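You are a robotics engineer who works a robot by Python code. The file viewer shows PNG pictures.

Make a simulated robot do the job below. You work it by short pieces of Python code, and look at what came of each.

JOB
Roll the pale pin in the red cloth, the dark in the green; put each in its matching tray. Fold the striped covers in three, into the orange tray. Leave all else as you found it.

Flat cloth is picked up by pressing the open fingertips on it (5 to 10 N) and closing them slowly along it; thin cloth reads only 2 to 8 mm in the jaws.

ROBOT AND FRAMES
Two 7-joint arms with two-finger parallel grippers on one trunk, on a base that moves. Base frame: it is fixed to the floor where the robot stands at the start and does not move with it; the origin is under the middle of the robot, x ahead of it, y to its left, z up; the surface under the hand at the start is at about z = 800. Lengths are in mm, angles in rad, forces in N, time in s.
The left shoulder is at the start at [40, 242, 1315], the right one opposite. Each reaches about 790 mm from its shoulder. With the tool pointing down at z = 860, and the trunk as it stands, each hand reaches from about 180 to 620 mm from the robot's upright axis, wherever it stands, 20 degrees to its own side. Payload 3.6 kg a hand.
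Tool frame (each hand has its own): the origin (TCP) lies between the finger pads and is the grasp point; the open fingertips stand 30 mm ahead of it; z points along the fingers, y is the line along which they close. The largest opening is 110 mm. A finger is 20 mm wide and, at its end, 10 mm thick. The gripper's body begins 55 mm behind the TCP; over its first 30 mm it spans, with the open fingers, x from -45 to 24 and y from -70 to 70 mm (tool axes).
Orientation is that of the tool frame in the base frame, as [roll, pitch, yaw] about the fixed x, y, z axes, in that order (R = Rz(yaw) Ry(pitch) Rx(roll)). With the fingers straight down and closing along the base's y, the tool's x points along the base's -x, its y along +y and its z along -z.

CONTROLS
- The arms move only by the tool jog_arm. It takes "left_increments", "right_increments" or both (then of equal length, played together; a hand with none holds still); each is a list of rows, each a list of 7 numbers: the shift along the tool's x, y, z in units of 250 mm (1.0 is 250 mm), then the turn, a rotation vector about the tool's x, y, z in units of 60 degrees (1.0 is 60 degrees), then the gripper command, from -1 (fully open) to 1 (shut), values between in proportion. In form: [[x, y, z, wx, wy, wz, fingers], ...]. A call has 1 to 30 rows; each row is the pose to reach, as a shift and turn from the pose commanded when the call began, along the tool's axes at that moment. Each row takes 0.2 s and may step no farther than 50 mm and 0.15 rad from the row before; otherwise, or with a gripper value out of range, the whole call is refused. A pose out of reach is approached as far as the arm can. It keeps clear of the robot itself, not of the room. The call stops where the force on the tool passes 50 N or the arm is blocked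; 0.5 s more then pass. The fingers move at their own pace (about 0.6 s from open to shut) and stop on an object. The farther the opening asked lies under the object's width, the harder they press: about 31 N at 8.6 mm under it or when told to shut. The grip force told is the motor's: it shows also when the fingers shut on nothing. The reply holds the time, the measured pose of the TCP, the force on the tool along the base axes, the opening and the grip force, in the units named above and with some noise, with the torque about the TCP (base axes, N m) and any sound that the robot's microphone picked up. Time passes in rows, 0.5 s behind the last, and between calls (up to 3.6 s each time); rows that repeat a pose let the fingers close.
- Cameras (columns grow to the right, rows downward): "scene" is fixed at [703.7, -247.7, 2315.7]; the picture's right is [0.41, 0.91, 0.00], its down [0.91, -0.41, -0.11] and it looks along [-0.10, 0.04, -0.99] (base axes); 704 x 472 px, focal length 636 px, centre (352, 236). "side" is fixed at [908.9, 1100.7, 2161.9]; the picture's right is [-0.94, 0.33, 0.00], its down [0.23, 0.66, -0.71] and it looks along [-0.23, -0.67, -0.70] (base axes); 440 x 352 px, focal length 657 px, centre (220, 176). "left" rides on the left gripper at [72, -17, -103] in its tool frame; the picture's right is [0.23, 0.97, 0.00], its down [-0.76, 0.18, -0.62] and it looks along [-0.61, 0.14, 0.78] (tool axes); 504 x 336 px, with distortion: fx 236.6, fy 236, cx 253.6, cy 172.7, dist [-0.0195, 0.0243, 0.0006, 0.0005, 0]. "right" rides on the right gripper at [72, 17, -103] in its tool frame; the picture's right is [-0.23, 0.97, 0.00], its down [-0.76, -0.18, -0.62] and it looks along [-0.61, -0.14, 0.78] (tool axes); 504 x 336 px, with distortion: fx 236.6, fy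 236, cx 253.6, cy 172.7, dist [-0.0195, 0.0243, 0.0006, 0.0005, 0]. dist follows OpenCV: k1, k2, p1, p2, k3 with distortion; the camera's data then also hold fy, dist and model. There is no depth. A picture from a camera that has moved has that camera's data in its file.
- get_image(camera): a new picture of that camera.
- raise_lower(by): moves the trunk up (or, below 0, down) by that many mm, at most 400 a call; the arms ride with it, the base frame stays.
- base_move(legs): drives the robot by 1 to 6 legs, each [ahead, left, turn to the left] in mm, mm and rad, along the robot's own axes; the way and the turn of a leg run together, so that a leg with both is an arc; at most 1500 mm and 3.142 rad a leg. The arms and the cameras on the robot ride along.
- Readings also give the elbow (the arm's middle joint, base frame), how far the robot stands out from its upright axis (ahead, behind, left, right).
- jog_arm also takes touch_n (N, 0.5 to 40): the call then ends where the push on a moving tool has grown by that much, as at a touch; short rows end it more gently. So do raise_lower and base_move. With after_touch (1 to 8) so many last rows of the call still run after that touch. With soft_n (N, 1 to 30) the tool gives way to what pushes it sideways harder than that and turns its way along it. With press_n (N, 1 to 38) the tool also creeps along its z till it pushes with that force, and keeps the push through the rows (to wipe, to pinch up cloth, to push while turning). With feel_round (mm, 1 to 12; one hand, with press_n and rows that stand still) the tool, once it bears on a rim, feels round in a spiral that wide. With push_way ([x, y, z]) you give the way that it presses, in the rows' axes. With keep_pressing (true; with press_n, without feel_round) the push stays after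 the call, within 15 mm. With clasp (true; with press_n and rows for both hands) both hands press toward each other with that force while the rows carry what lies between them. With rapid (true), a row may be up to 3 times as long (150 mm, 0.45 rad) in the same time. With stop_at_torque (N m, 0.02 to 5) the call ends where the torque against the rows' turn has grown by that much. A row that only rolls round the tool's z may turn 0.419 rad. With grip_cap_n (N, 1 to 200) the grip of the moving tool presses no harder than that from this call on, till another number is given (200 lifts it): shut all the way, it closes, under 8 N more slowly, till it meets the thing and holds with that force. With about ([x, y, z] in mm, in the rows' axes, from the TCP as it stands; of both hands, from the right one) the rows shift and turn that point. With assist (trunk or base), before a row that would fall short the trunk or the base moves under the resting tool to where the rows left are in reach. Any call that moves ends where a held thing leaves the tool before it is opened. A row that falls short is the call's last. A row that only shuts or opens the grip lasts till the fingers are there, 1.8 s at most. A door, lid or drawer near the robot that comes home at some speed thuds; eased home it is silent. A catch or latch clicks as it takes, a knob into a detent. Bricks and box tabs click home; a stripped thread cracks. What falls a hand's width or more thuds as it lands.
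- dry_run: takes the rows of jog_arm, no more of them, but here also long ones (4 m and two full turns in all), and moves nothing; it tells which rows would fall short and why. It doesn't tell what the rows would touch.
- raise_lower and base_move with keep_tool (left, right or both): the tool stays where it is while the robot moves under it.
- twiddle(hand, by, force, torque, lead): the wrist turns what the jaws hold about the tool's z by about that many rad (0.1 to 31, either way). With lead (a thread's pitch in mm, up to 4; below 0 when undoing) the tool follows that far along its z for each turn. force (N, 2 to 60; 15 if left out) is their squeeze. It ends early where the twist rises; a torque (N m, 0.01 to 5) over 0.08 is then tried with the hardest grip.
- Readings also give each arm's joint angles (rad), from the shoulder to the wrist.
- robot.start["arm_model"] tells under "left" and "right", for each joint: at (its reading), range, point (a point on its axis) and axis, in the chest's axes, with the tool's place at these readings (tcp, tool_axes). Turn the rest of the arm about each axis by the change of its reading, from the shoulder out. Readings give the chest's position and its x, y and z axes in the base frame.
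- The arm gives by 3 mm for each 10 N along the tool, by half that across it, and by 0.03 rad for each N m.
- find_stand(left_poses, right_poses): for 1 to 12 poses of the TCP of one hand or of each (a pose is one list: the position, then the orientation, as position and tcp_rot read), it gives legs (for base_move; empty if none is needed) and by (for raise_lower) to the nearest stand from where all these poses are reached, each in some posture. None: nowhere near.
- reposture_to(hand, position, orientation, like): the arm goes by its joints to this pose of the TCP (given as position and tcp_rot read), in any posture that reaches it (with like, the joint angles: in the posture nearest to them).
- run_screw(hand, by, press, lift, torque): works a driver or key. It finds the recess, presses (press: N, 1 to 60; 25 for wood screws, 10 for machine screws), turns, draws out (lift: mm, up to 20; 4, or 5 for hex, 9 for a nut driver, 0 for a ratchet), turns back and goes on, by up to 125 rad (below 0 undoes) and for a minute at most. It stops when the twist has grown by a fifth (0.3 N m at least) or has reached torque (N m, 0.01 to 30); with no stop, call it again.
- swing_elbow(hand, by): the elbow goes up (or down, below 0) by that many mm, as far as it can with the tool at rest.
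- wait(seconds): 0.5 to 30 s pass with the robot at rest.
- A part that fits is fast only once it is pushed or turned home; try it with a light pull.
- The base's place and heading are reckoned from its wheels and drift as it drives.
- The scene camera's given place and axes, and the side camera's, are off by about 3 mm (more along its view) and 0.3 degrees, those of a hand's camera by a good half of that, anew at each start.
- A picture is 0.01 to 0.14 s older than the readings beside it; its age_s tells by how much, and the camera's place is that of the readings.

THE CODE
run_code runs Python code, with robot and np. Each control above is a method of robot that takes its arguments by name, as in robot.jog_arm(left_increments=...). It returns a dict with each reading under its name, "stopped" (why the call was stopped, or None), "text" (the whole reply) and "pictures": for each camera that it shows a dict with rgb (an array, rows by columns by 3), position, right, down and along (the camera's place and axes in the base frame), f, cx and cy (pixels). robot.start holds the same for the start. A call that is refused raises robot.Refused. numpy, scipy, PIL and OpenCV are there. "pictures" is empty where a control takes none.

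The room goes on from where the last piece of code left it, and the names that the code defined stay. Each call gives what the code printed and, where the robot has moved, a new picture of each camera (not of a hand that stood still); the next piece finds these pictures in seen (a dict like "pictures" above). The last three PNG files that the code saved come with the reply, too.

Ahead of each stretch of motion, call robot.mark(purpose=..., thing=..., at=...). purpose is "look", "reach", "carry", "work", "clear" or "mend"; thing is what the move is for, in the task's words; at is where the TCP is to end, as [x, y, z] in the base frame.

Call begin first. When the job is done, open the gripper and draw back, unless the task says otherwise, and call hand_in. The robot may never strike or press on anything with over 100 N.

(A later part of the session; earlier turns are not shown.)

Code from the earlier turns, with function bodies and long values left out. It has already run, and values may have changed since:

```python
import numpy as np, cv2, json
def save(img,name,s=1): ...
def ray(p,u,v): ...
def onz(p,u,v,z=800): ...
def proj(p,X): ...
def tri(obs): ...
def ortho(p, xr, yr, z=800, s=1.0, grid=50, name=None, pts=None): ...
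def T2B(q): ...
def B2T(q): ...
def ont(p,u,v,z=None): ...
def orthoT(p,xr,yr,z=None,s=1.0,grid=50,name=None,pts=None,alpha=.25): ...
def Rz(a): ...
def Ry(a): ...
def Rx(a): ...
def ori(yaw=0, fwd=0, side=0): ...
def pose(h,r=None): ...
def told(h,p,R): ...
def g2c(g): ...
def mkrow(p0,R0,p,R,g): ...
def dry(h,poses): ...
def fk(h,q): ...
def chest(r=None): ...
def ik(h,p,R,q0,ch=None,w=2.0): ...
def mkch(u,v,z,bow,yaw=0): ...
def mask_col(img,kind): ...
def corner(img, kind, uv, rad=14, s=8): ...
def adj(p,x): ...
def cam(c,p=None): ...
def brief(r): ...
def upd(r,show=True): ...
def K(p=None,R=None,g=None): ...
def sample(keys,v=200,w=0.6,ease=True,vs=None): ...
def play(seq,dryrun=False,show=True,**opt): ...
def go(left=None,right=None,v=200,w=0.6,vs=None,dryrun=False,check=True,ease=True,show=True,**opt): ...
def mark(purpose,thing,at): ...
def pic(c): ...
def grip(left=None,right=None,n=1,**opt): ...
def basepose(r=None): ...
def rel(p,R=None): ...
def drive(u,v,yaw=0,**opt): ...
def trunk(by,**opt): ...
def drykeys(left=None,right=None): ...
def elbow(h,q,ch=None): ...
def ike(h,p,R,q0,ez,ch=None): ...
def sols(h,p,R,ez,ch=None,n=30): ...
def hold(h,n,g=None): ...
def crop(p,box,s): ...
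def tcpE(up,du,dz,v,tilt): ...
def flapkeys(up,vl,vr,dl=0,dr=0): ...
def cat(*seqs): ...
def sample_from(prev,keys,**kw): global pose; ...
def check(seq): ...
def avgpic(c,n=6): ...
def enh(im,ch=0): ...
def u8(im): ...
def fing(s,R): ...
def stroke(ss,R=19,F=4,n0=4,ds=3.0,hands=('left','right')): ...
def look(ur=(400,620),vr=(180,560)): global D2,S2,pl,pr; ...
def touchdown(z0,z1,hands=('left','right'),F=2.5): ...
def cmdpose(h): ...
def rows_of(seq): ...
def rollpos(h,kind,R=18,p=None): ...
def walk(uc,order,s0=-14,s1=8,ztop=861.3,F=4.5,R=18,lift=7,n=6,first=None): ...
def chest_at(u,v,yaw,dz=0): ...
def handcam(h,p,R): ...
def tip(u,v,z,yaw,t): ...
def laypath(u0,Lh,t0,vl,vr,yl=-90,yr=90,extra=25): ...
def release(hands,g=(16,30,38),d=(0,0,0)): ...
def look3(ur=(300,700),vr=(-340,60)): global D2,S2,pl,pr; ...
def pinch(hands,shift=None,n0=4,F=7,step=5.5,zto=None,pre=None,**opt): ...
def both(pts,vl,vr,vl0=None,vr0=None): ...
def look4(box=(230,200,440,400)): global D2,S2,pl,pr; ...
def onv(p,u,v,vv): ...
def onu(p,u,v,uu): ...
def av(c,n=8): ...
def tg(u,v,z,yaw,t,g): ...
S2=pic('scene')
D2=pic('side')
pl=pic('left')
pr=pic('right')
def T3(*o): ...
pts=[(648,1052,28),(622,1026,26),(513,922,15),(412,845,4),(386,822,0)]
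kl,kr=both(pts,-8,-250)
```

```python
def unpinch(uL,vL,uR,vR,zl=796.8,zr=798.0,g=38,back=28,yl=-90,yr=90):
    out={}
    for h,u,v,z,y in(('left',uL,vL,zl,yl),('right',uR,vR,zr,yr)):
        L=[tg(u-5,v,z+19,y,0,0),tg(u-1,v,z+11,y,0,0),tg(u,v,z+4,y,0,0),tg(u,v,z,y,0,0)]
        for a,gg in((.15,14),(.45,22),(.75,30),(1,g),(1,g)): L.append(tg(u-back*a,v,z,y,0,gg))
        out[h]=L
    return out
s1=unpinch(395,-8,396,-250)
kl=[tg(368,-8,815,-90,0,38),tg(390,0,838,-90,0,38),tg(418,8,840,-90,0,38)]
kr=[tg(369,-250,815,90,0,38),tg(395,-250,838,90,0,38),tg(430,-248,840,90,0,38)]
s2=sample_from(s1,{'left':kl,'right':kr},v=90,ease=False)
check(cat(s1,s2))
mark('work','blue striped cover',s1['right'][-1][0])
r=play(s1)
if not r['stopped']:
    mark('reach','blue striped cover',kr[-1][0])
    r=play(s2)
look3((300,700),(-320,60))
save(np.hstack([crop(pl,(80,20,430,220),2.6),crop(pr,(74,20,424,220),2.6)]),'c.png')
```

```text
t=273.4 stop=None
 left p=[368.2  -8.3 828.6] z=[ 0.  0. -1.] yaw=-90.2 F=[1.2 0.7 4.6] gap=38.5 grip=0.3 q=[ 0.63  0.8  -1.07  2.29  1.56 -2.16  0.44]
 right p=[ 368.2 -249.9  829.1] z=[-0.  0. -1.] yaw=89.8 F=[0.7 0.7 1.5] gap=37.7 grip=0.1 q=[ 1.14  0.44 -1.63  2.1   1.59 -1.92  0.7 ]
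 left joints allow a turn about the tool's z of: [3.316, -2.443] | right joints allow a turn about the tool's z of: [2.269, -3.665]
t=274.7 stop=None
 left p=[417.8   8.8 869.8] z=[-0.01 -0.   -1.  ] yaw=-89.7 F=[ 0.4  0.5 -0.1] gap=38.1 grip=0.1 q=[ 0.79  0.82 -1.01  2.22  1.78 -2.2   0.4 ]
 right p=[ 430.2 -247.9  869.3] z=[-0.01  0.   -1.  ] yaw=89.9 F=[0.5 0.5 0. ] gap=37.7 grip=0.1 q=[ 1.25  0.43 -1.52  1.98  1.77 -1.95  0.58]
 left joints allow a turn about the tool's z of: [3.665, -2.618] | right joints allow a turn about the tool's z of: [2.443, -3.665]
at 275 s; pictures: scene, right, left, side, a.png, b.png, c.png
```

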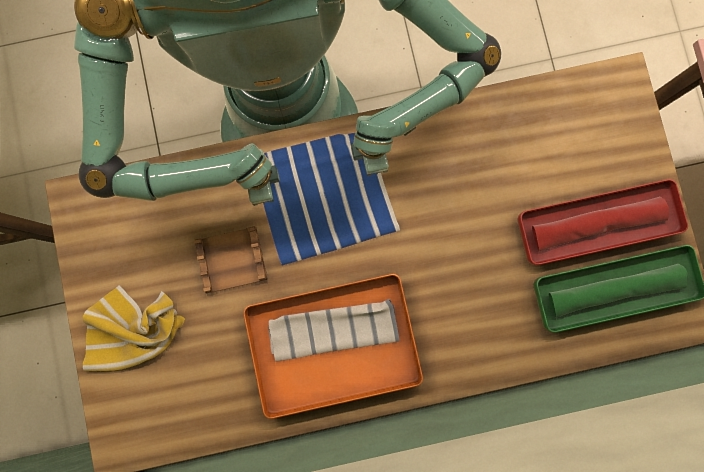

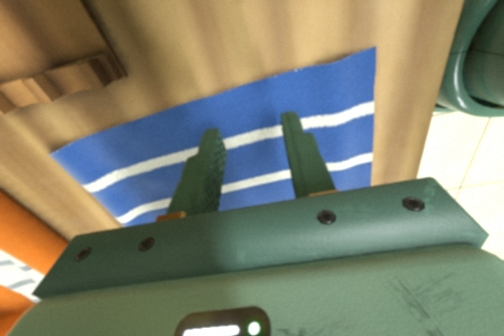

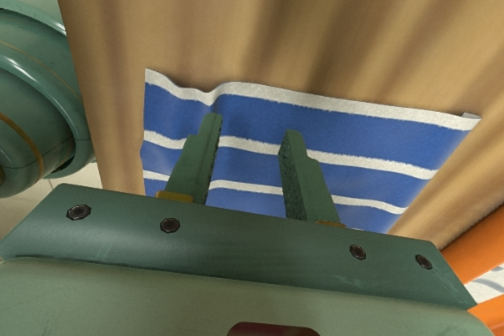

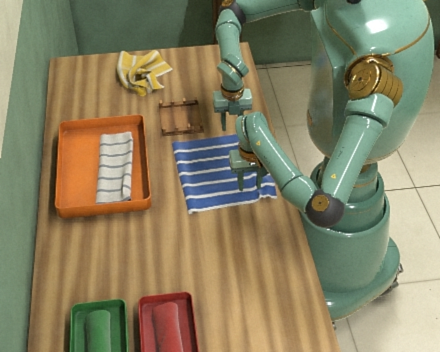

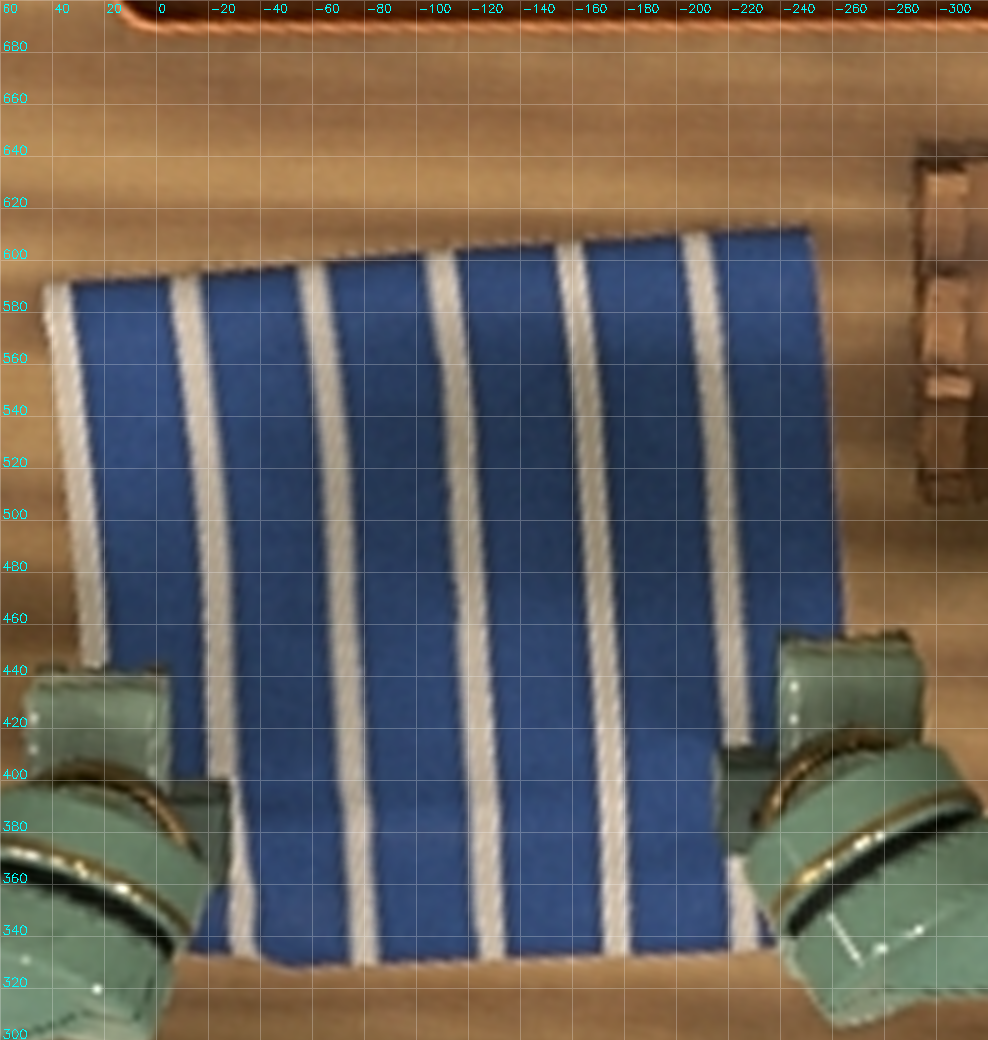

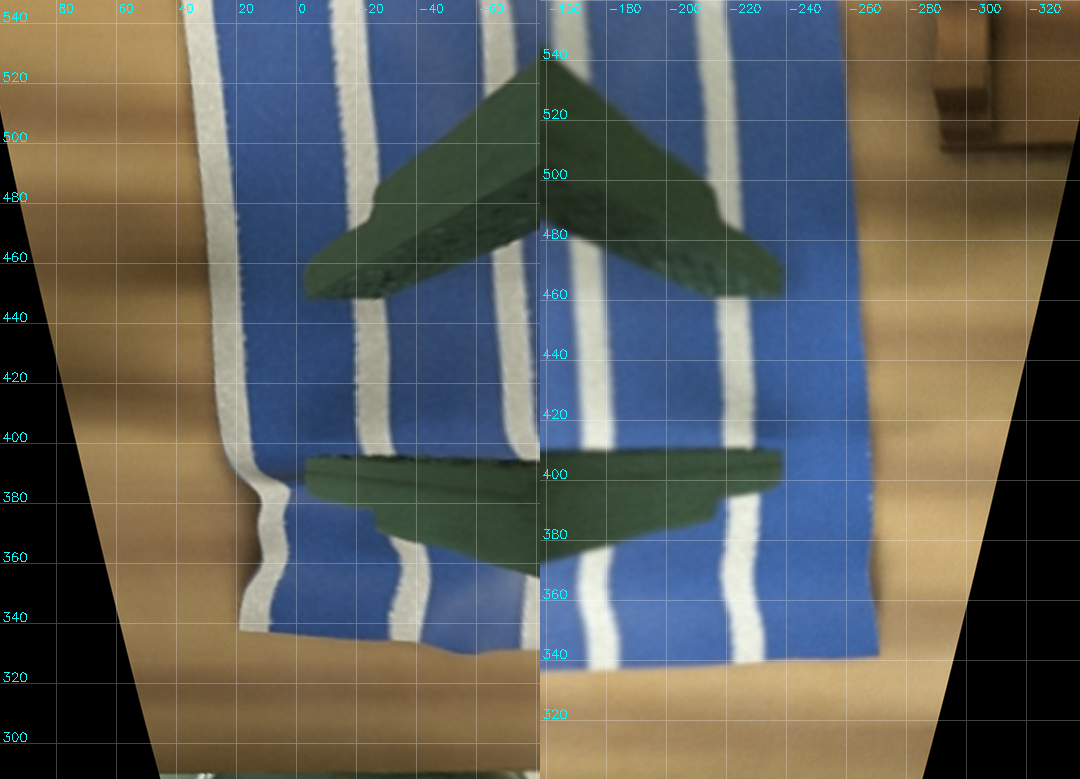

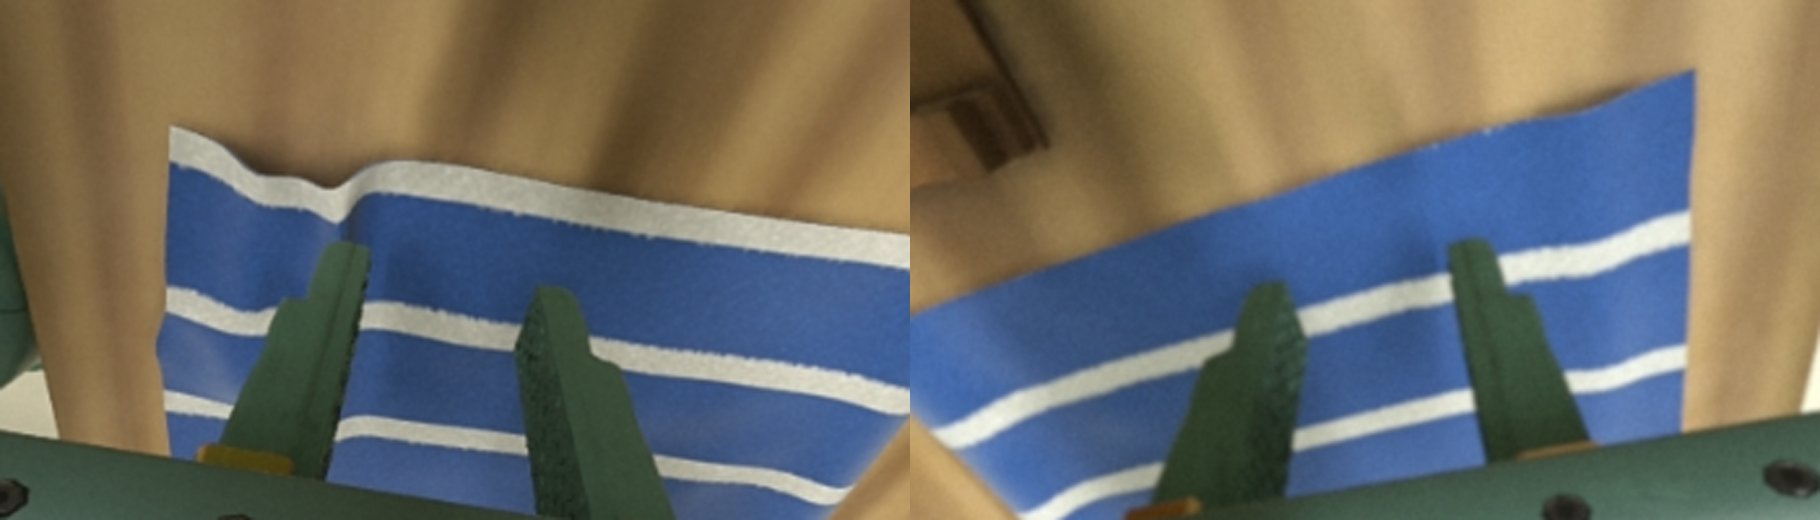

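```python
D2=av('side');pl=av('left');pr=av('right');S2=av('scene')
save(crop(D2,(160,125,290,225),9),'a.png')
save(np.hstack([crop(pl,(404,85,504,175),9),crop(pr,(20,120,120,210),9)]),'b.png')
orthoT(S2,(560,640),(-280,60),z=801,s=5,grid=20,name='c.png')
```

```text
at 275 s; pictures: a.png, b.png, c.png
```

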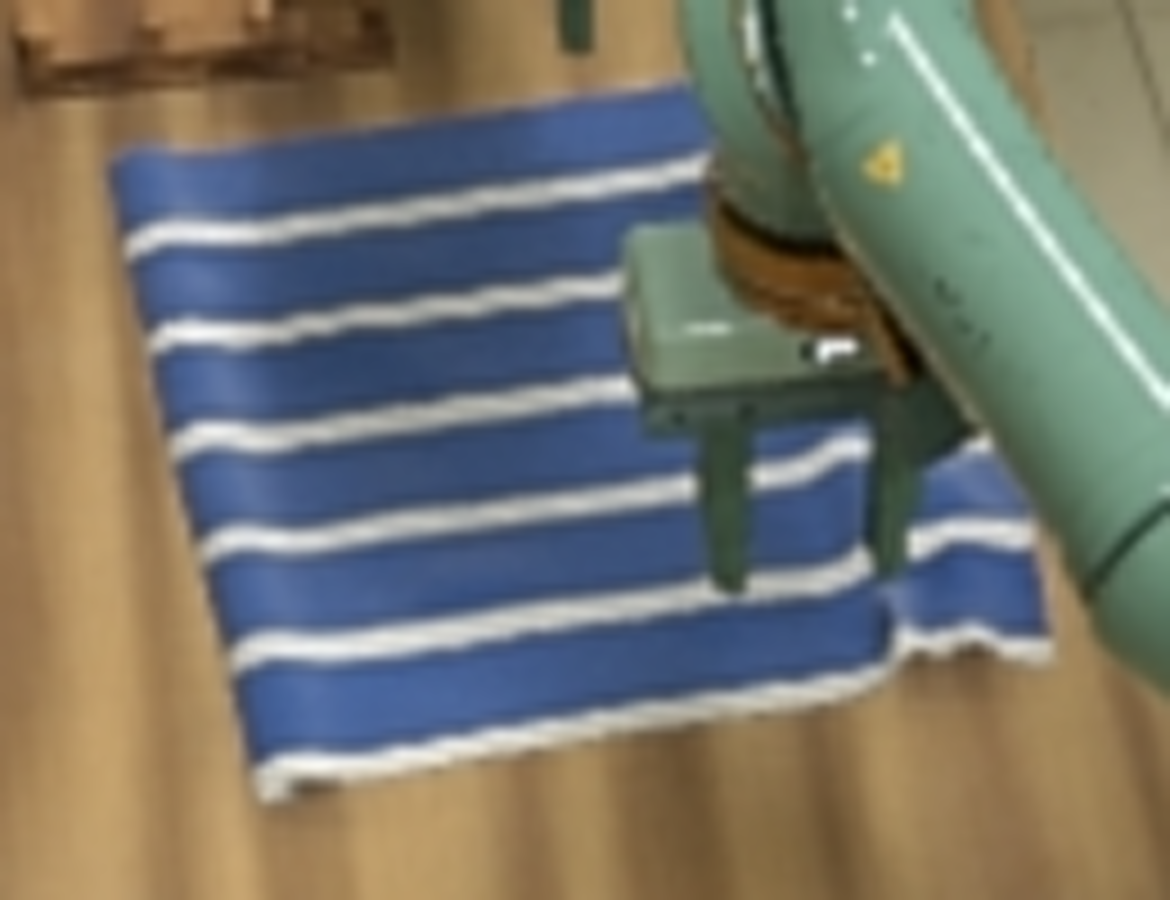

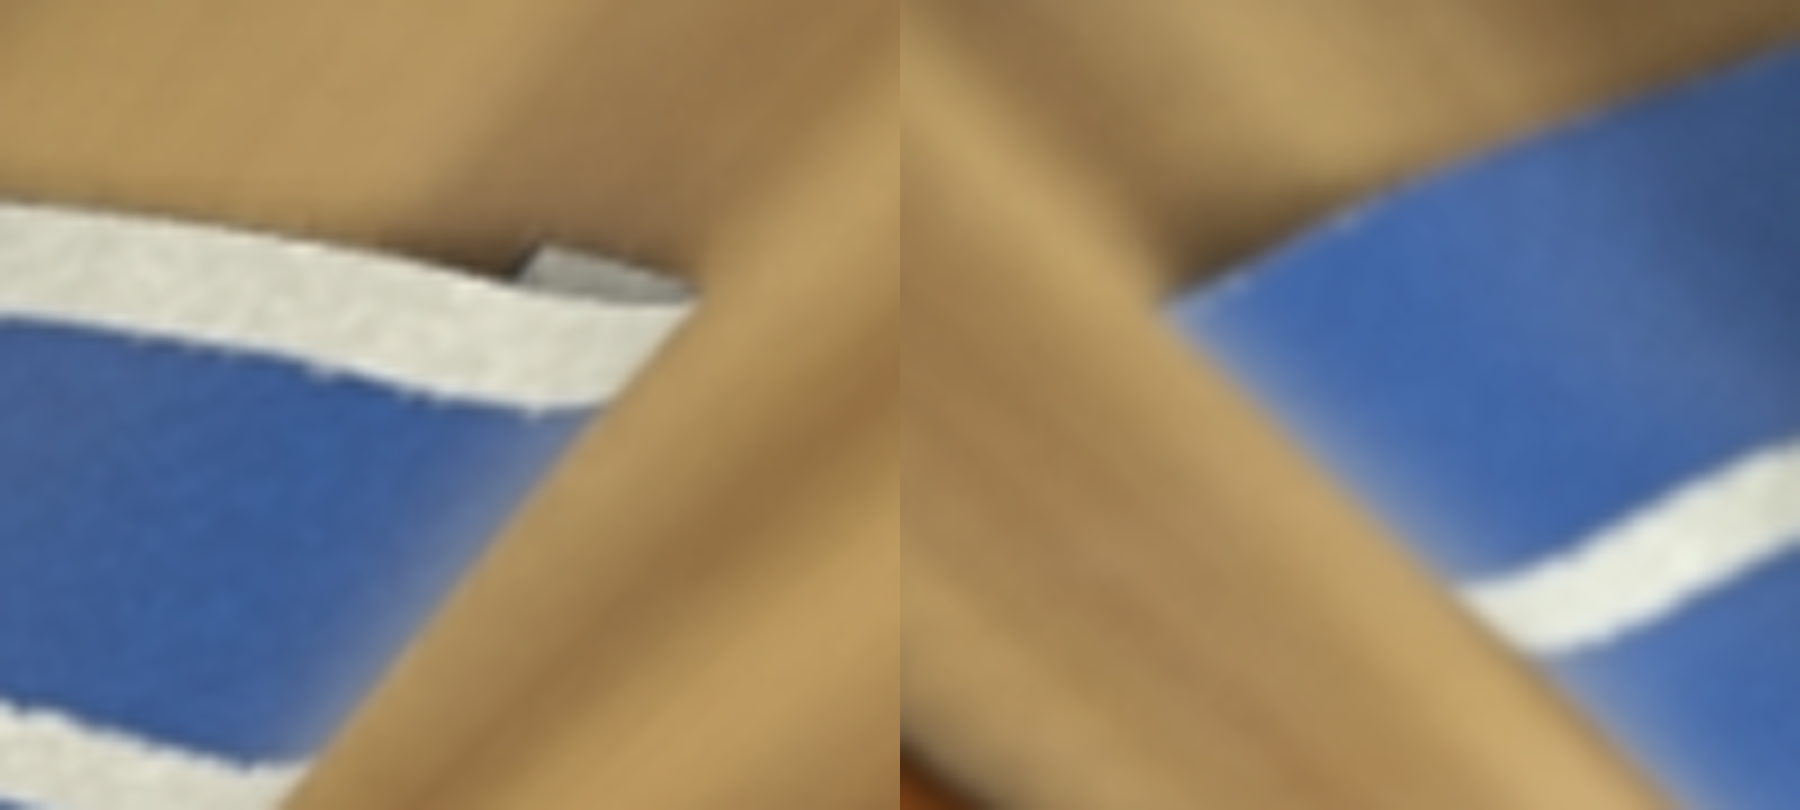

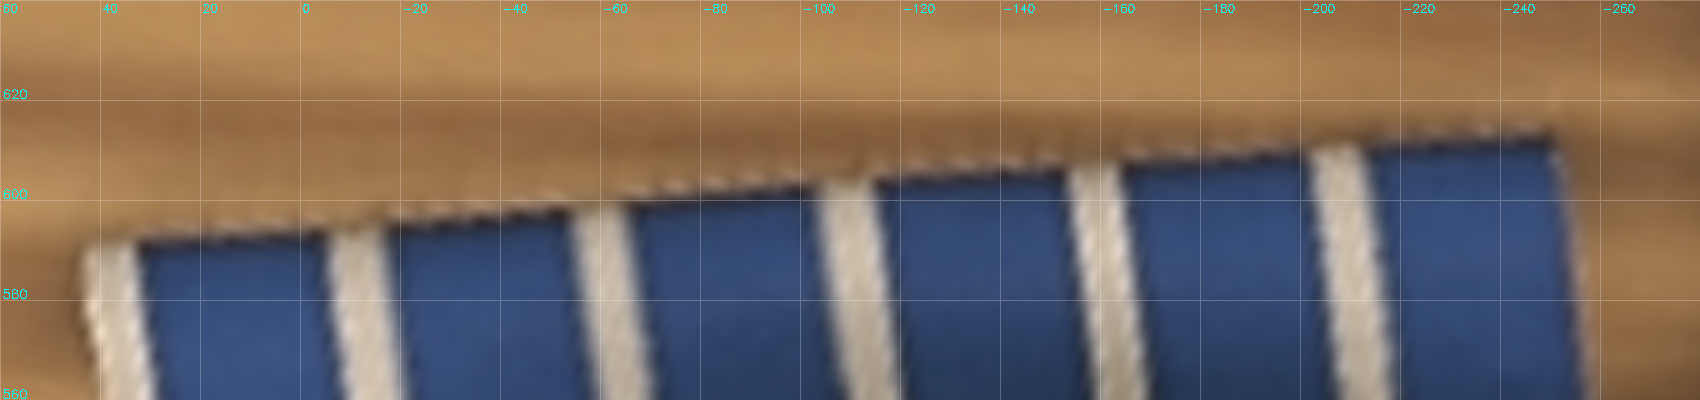

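```python
mark('reach','blue striped cover',[437,-244,829])
s=sample({'left':[K([423,11,838],ori(-87,0),38)],'right':[K([437,-244,838],ori(93,0),38)]},v=100,ease=False)
r=play(s,show=False)
r=pinch(['left','right'],shift={'left':(2,0,0),'right':(2,0,0)},n0=3,F=7.5,zto=831.5,pre={'left':(423,11),'right':(437,-244)})
look3((300,700),(-320,60))
save(np.hstack([crop(pl,(80,20,430,220),2.6),crop(pr,(74,20,424,220),2.6)]),'c.png')
```

```text
t=283.7 stop=None
 left p=[423.8  10.2 827.3] z=[ 0.  0. -1.] yaw=-87.0 F=[-1.2  1.1  6.8] gap=2.6 grip=16.5 q=[ 0.67  0.78 -0.97  2.12  1.6  -2.11  0.3 ]
 right p=[ 438.  -244.   827.6] z=[ 0. -0. -1.] yaw=93.1 F=[-0.3 -0.9  6.1] gap=2.6 grip=14.7 q=[ 1.16  0.4  -1.53  1.87  1.63 -1.89  0.42]
 left joints allow a turn about the tool's z of: [3.142, -2.618] | right joints allow a turn about the tool's z of: [2.618, -3.316]
at 284 s; pictures: scene, right, left, side, a.png, b.png, c.png
```

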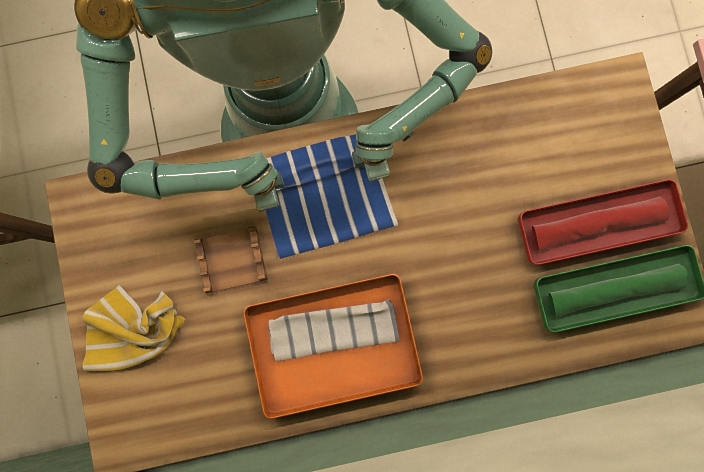

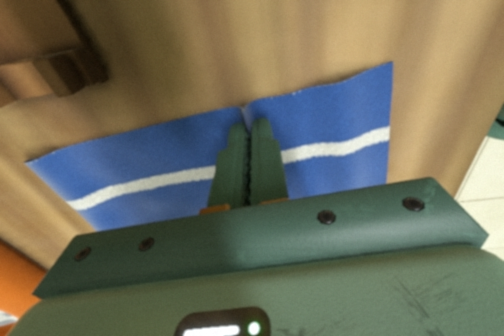

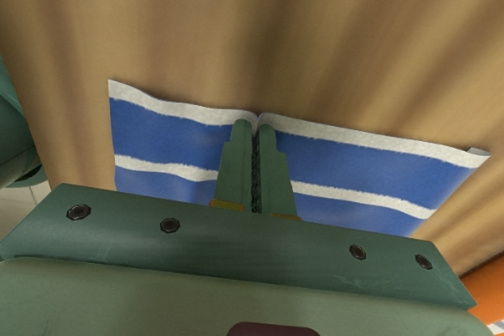

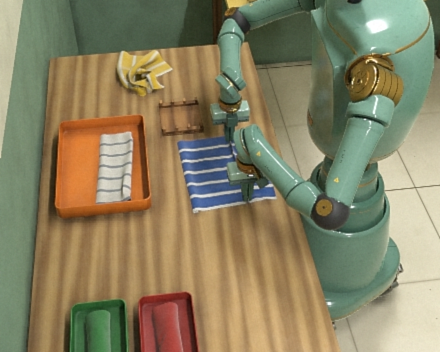

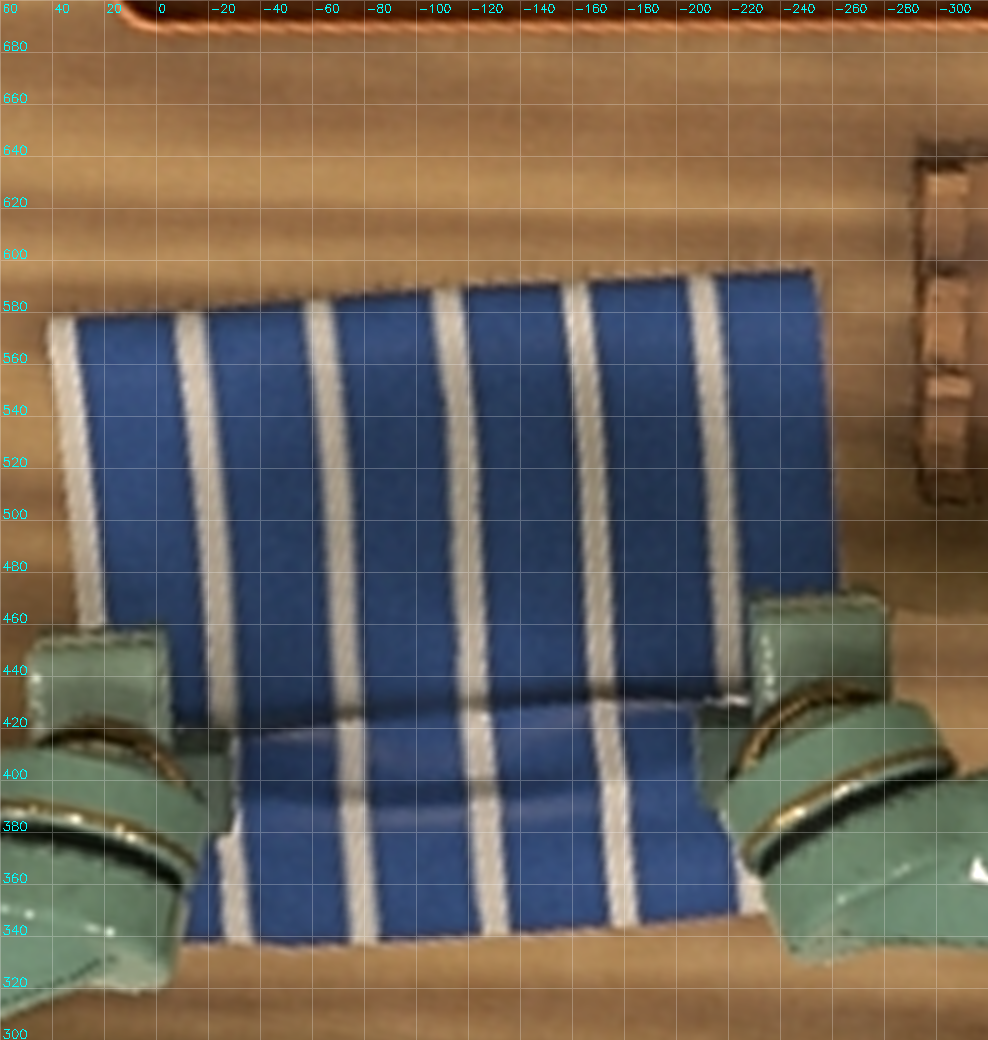

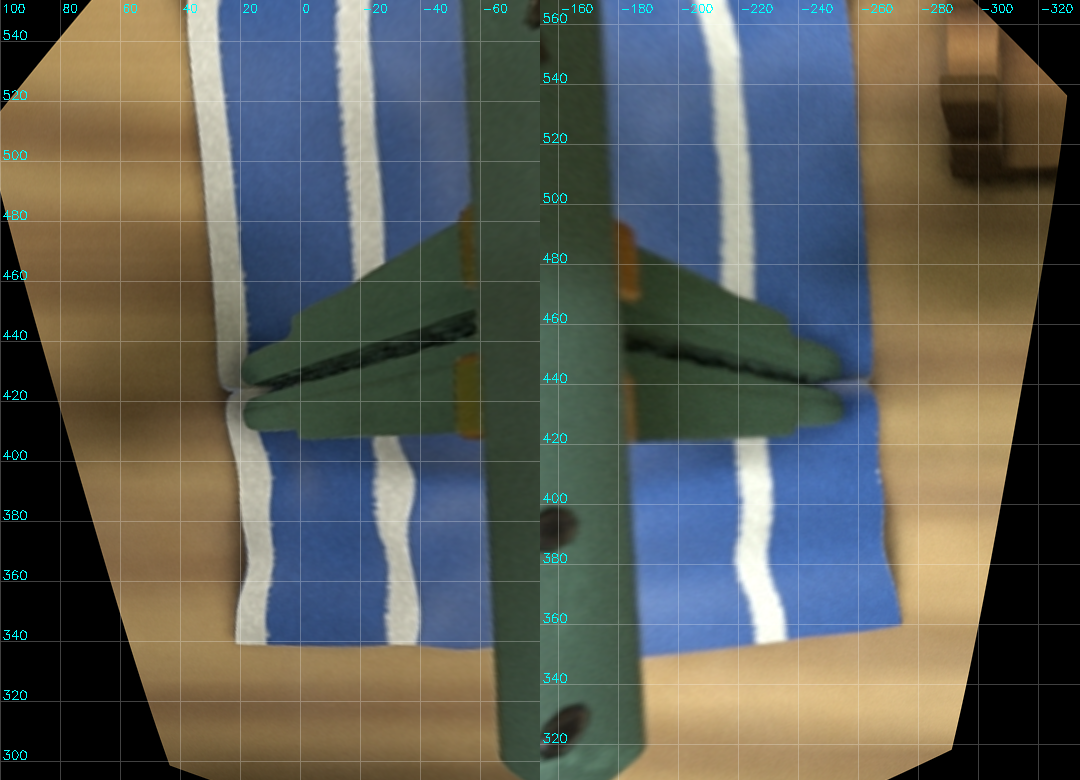

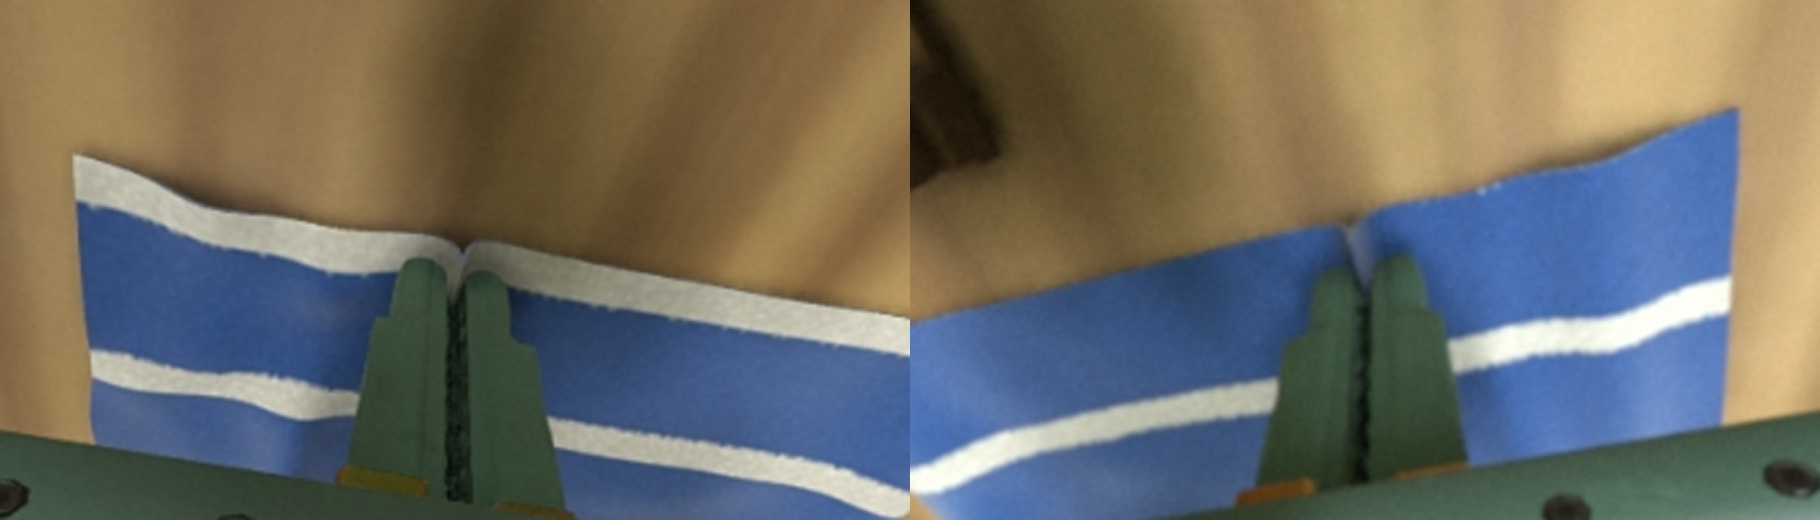

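```python
def two(pts,vl,vr,vl0=None,vr0=None,du=0):
    """pts: (u,z,tilt,f,du): du = left minus right in u"""
    kl=[];kr=[]
    for u,z,t,f,d in pts:
        a=vl if vl0 is None else vl0+(vl-vl0)*f;b=vr if vr0 is None else vr0+(vr-vr0)*f
        y=-np.degrees(np.arctan2(d,255))
        kl.append(tip(u+d/2,a,z,-90+y,t));kr.append(tip(u-d/2,b,z,90+y,t))
    return kl,kr
kl,kr=two([(436,832,2,0,-13),(492,950,12,.1,-8),(570,1030,22,.5,0),(670,1050,31,.9,5),(735,1040,35,1,6)],-34,-289.5,10.5,-244.5)
mark('carry','blue striped cover',kr[-1][0])
r=go(left=kl,right=kr,vs=[110,190,200,170,100])
S2=pic('scene');D2=pic('side');pl=pic('left');pr=pic('right')
save(np.hstack([crop(S2,(230,230,430,380),5),crop(D2,(80,70,200,220),5)]),'a.png')
save(np.hstack([crop(pl,(100,0,320,220),4),crop(pr,(180,0,400,220),4)]),'b.png')
```

```text
t=287.2 stop=None
 left p=[ 721.8  -33.1 1064.3] z=[ 0.57 -0.01 -0.82] yaw=-91.7 F=[0.1 1.2 1.7] gap=2.6 grip=16.9 q=[ 1.28  0.34 -0.76  1.44  1.25 -2.   -0.26]
 right p=[ 715.5 -290.1 1064.1] z=[ 0.57  0.   -0.82] yaw=88.5 F=[0.2 0.5 0. ] gap=2.6 grip=14.7 q=[ 1.53  0.32 -1.2   1.37  1.4  -1.77 -0.08]
 left joints allow a turn about the tool's z of: [2.793, -4.014] | right joints allow a turn about the tool's z of: [3.142, -2.967]
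at 288 s; pictures: scene, right, left, side, a.png, b.png
```

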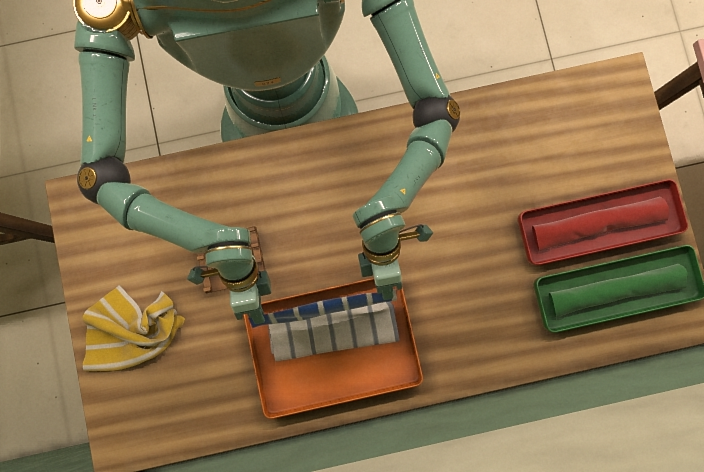

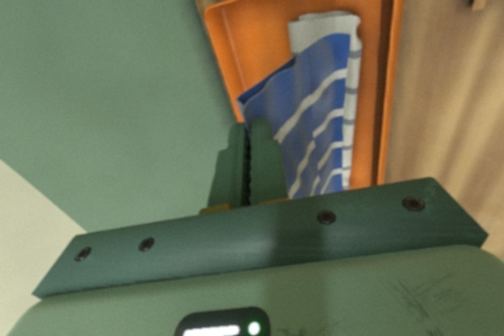

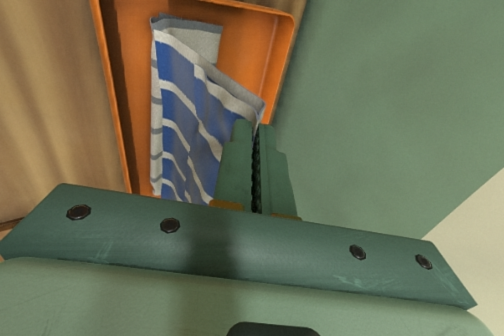

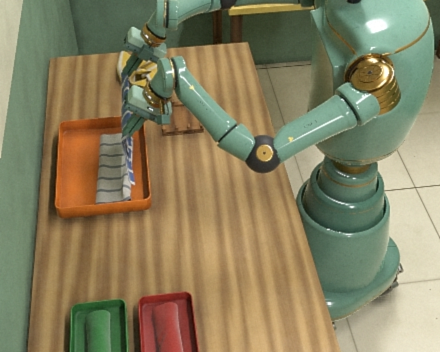

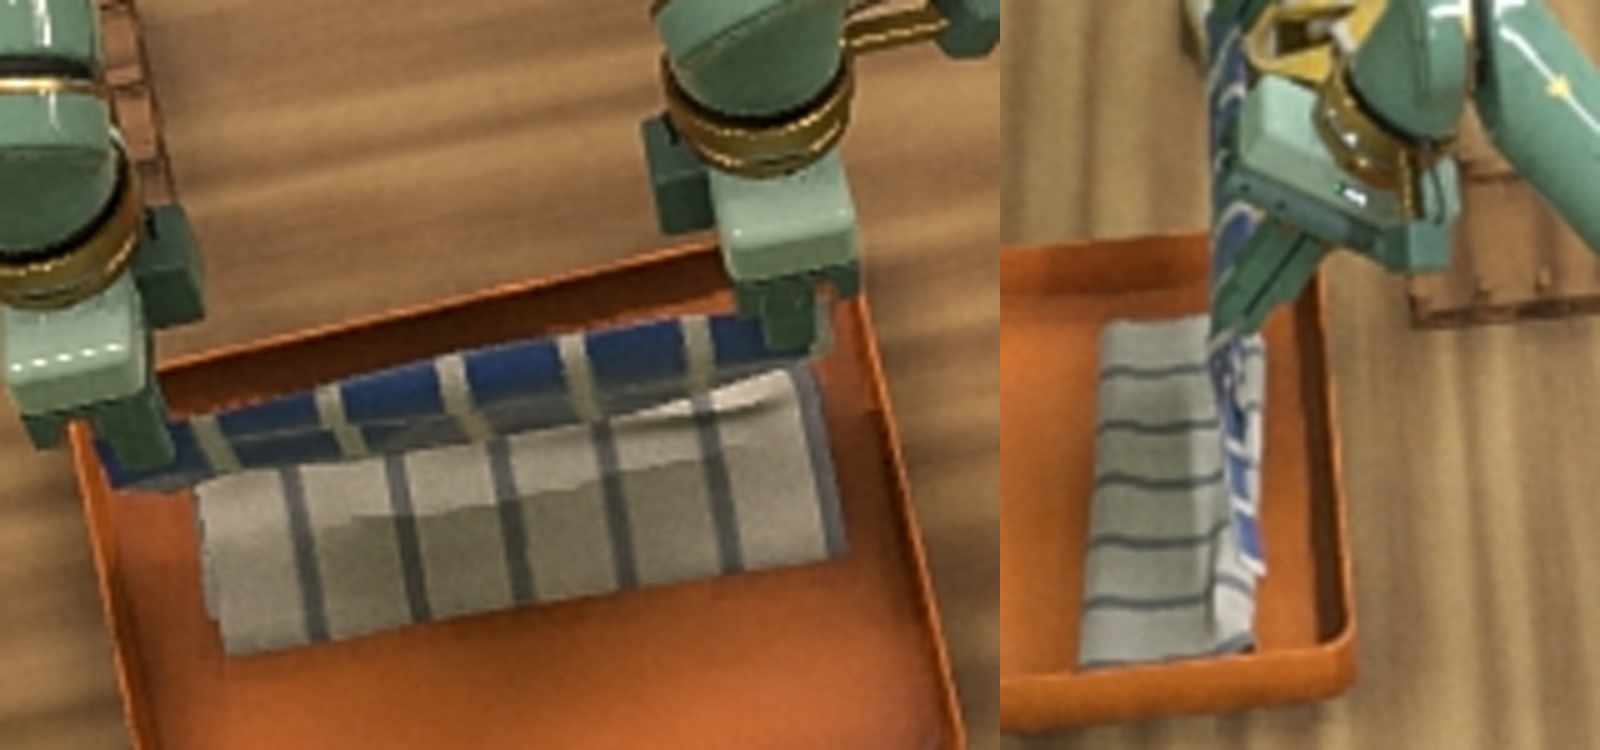

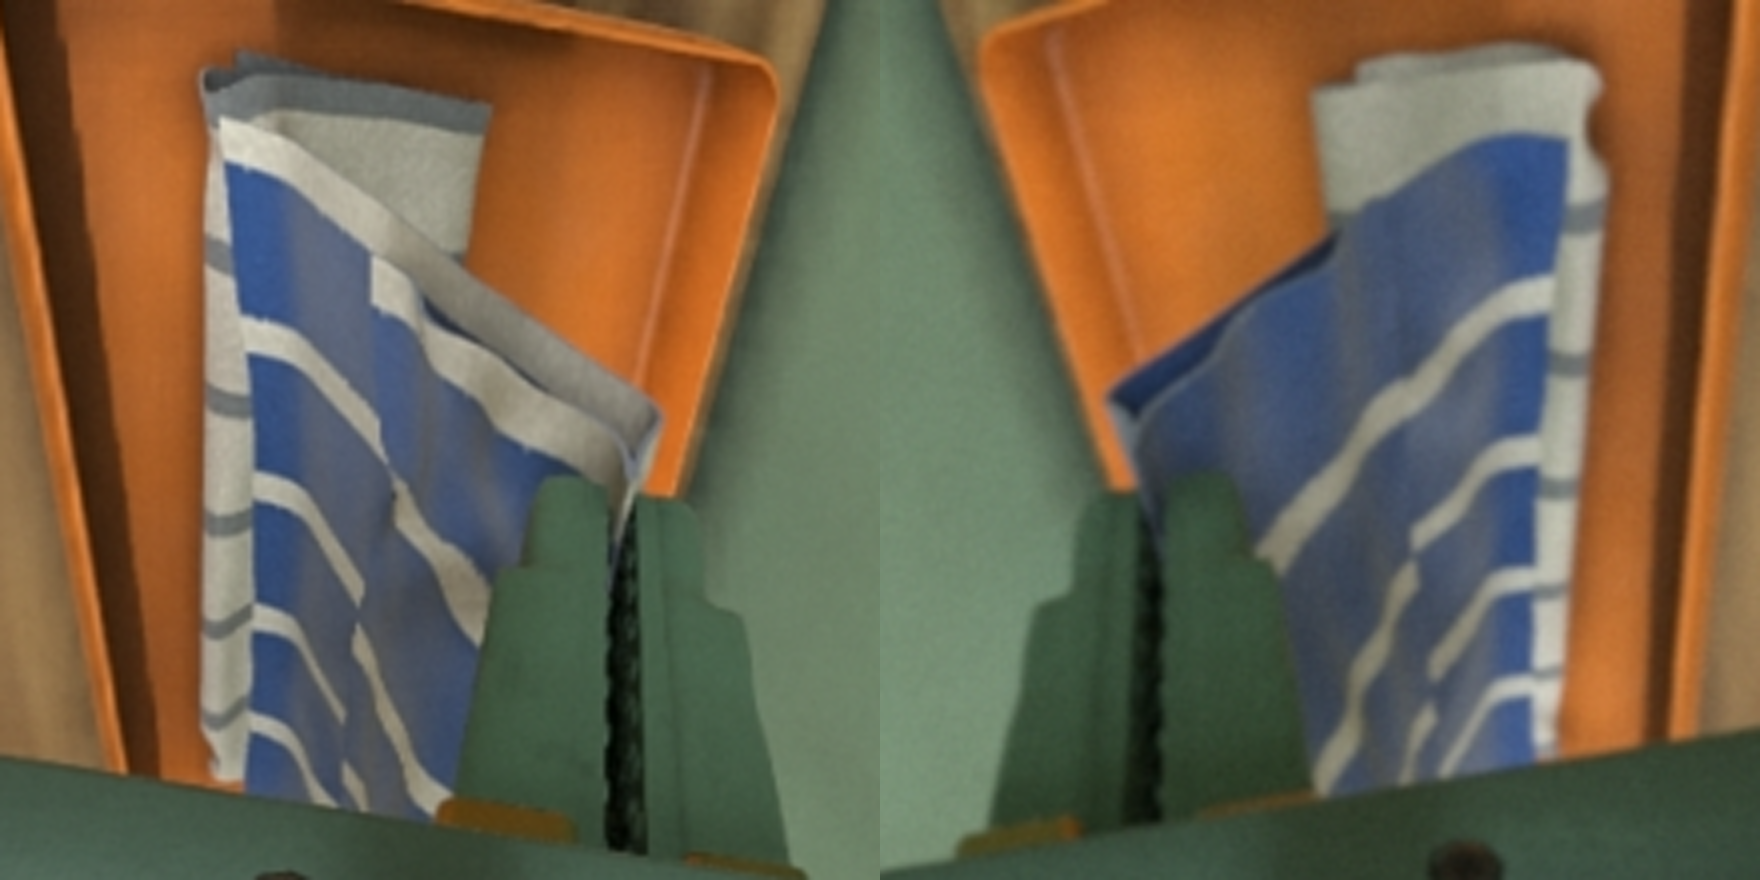

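```python
S2=pic('scene');D2=pic('side');pl=pic('left');pr=pic('right')
print('L bottom',T3((pl,155,29.3),(D2,133.4,185)))
print('L flap',T3((pl,193,63.75),(D2,126.4,164)))
# stripes' ends seen from both hand cameras (same edge): use height planes
for z in (860,866,872):
    print(z,np.round(ont(pl,155,29.3,z),1),np.round(ont(pr,352.5,34.3,z),1),[np.round(ont(pl,100+x/4,y/4,z),0) for x,y in((243,335),(252,485),(252,615),(250,725))],[np.round(ont(pr,180+(x-880)/4,y/4,z),0) for x,y in((1555,295),(1542,452),(1536,580),(1533,688))])
save(np.hstack([crop(pl,(100,0,320,220),4),crop(pr,(180,0,400,220),4)]),'b.png')
save(crop(D2,(105,120,155,210),10),'a.png')
```

```text
L bottom (array([732.5, -14.5, 874. ]), [array([2.5, 1.2]), array([0.8, 0.2])])
L flap (array([743.1, -24.7, 943.4]), [array([4.2, 2.8]), array([1.2, 0.8])])
860 [734.5 -16.6 860. ] [ 726.4 -298.8  860. ] [array([738., -72., 860.]), array([ 739., -122.,  860.]), array([ 738., -173.,  860.]), array([ 735., -226.,  860.])] [array([ 730., -259.,  860.]), array([ 734., -210.,  860.]), array([ 737., -160.,  860.]), array([ 739., -109.,  860.])]
866 [732.7 -15.4 866. ] [ 724.5 -300.2  866. ] [array([736., -70., 866.]), array([ 737., -118.,  866.]), array([ 736., -169.,  866.]), array([ 733., -220.,  866.])] [array([ 728., -261.,  866.]), array([ 732., -213.,  866.]), array([ 735., -164.,  866.]), array([ 737., -115.,  866.])]
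872 [730.9 -14.2 872. ] [ 722.7 -301.6  872. ] [array([734., -68., 872.]), array([ 735., -115.,  872.]), array([ 734., -164.,  872.]), array([ 732., -214.,  872.])] [array([ 726., -263.,  872.]), array([ 730., -216.,  872.]), array([ 733., -169.,  872.]), array([ 735., -120.,  872.])]
at 289 s; pictures: b.png, a.png
```

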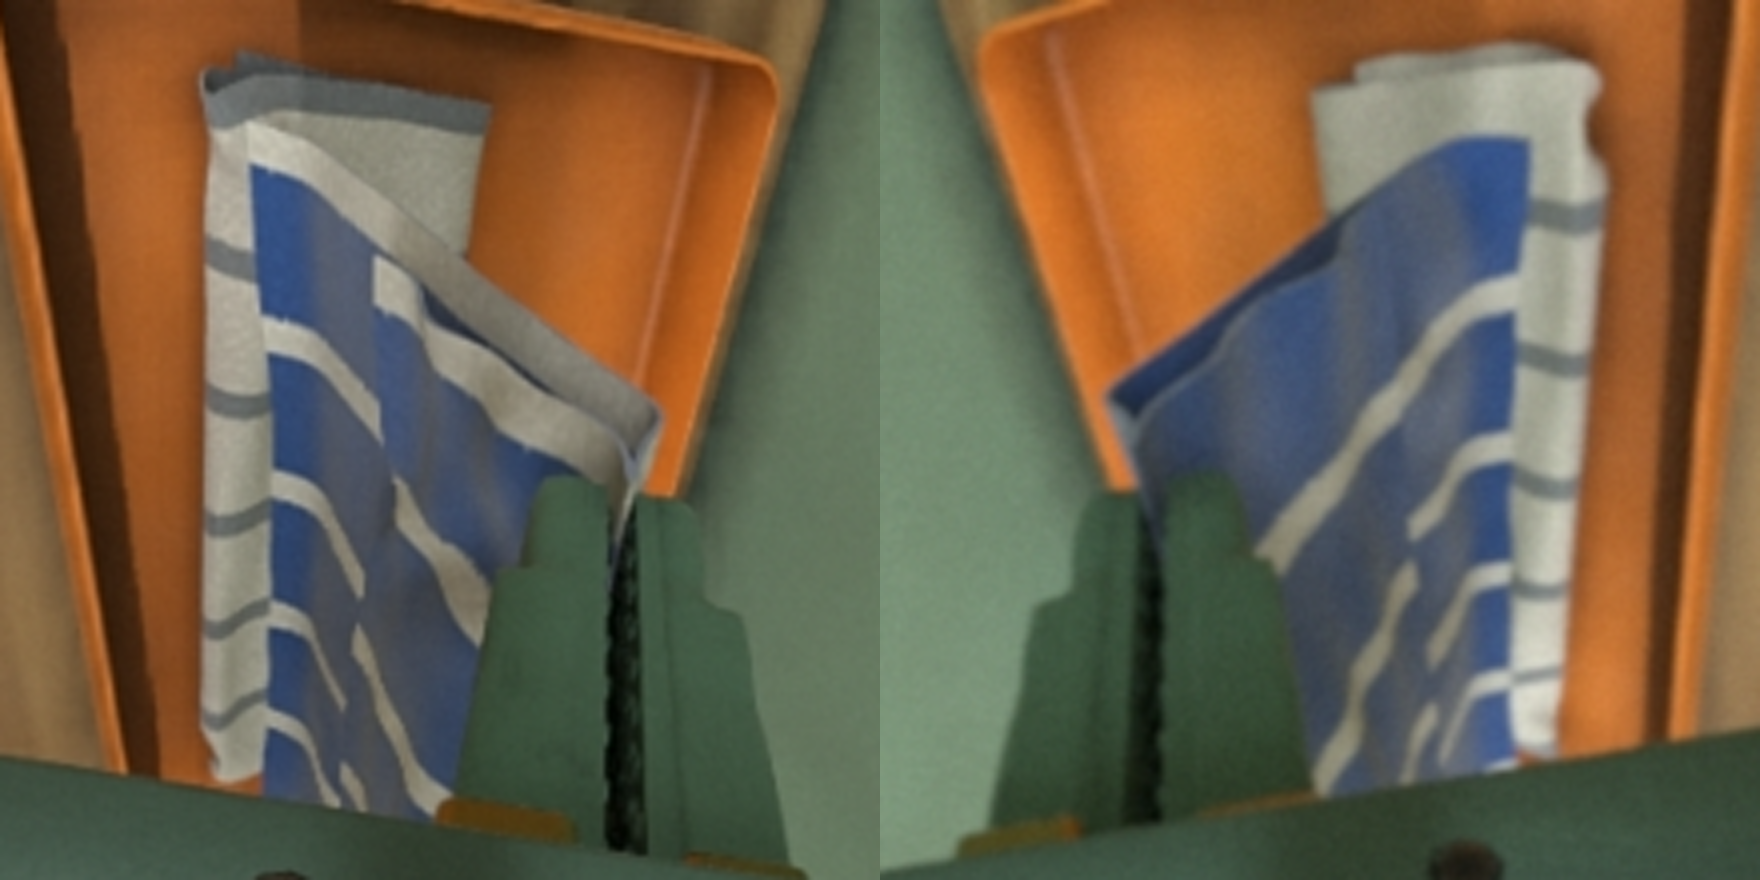

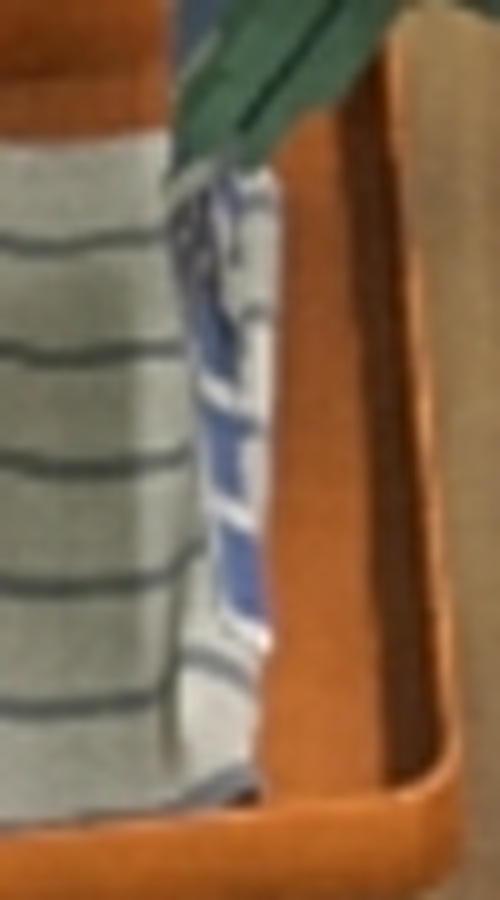

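```python
kl,kr=two([(742,994,35,1,12),(747,973,35,1,13),(770,950,38,1,13),(797,925,42,1,13),(819,905,46,1,13)],-36,-291.5)
mark('work','blue striped cover',kr[-1][0])
r=go(left=kl,right=kr,vs=[90,80,90,90,80])
look4()
orthoT(S2,(680,960),(-370,30),z=815,s=3,grid=20,name='c.png')
```

```text
t=291.4 stop=None
 left p=[803.8 -35.6 926.3] z=[ 0.72 -0.   -0.69] yaw=-94.3 F=[0.1 1.9 2.2] gap=2.6 grip=16.5 q=[ 1.19  0.23 -0.92  0.96  0.7  -1.14 -0.63]
 right p=[ 791.3 -291.9  925.9] z=[ 0.72 -0.   -0.69] yaw=85.8 F=[0.1 0.3 0.2] gap=2.6 grip=14.8 q=[ 1.34  0.16 -1.31  0.92  0.83 -1.09 -0.3 ]
 left joints allow a turn about the tool's z of: [2.618, -4.538] | right joints allow a turn about the tool's z of: [4.189, -2.967]
at 292 s; pictures: scene, right, left, side, a.png, b.png, c.png
```

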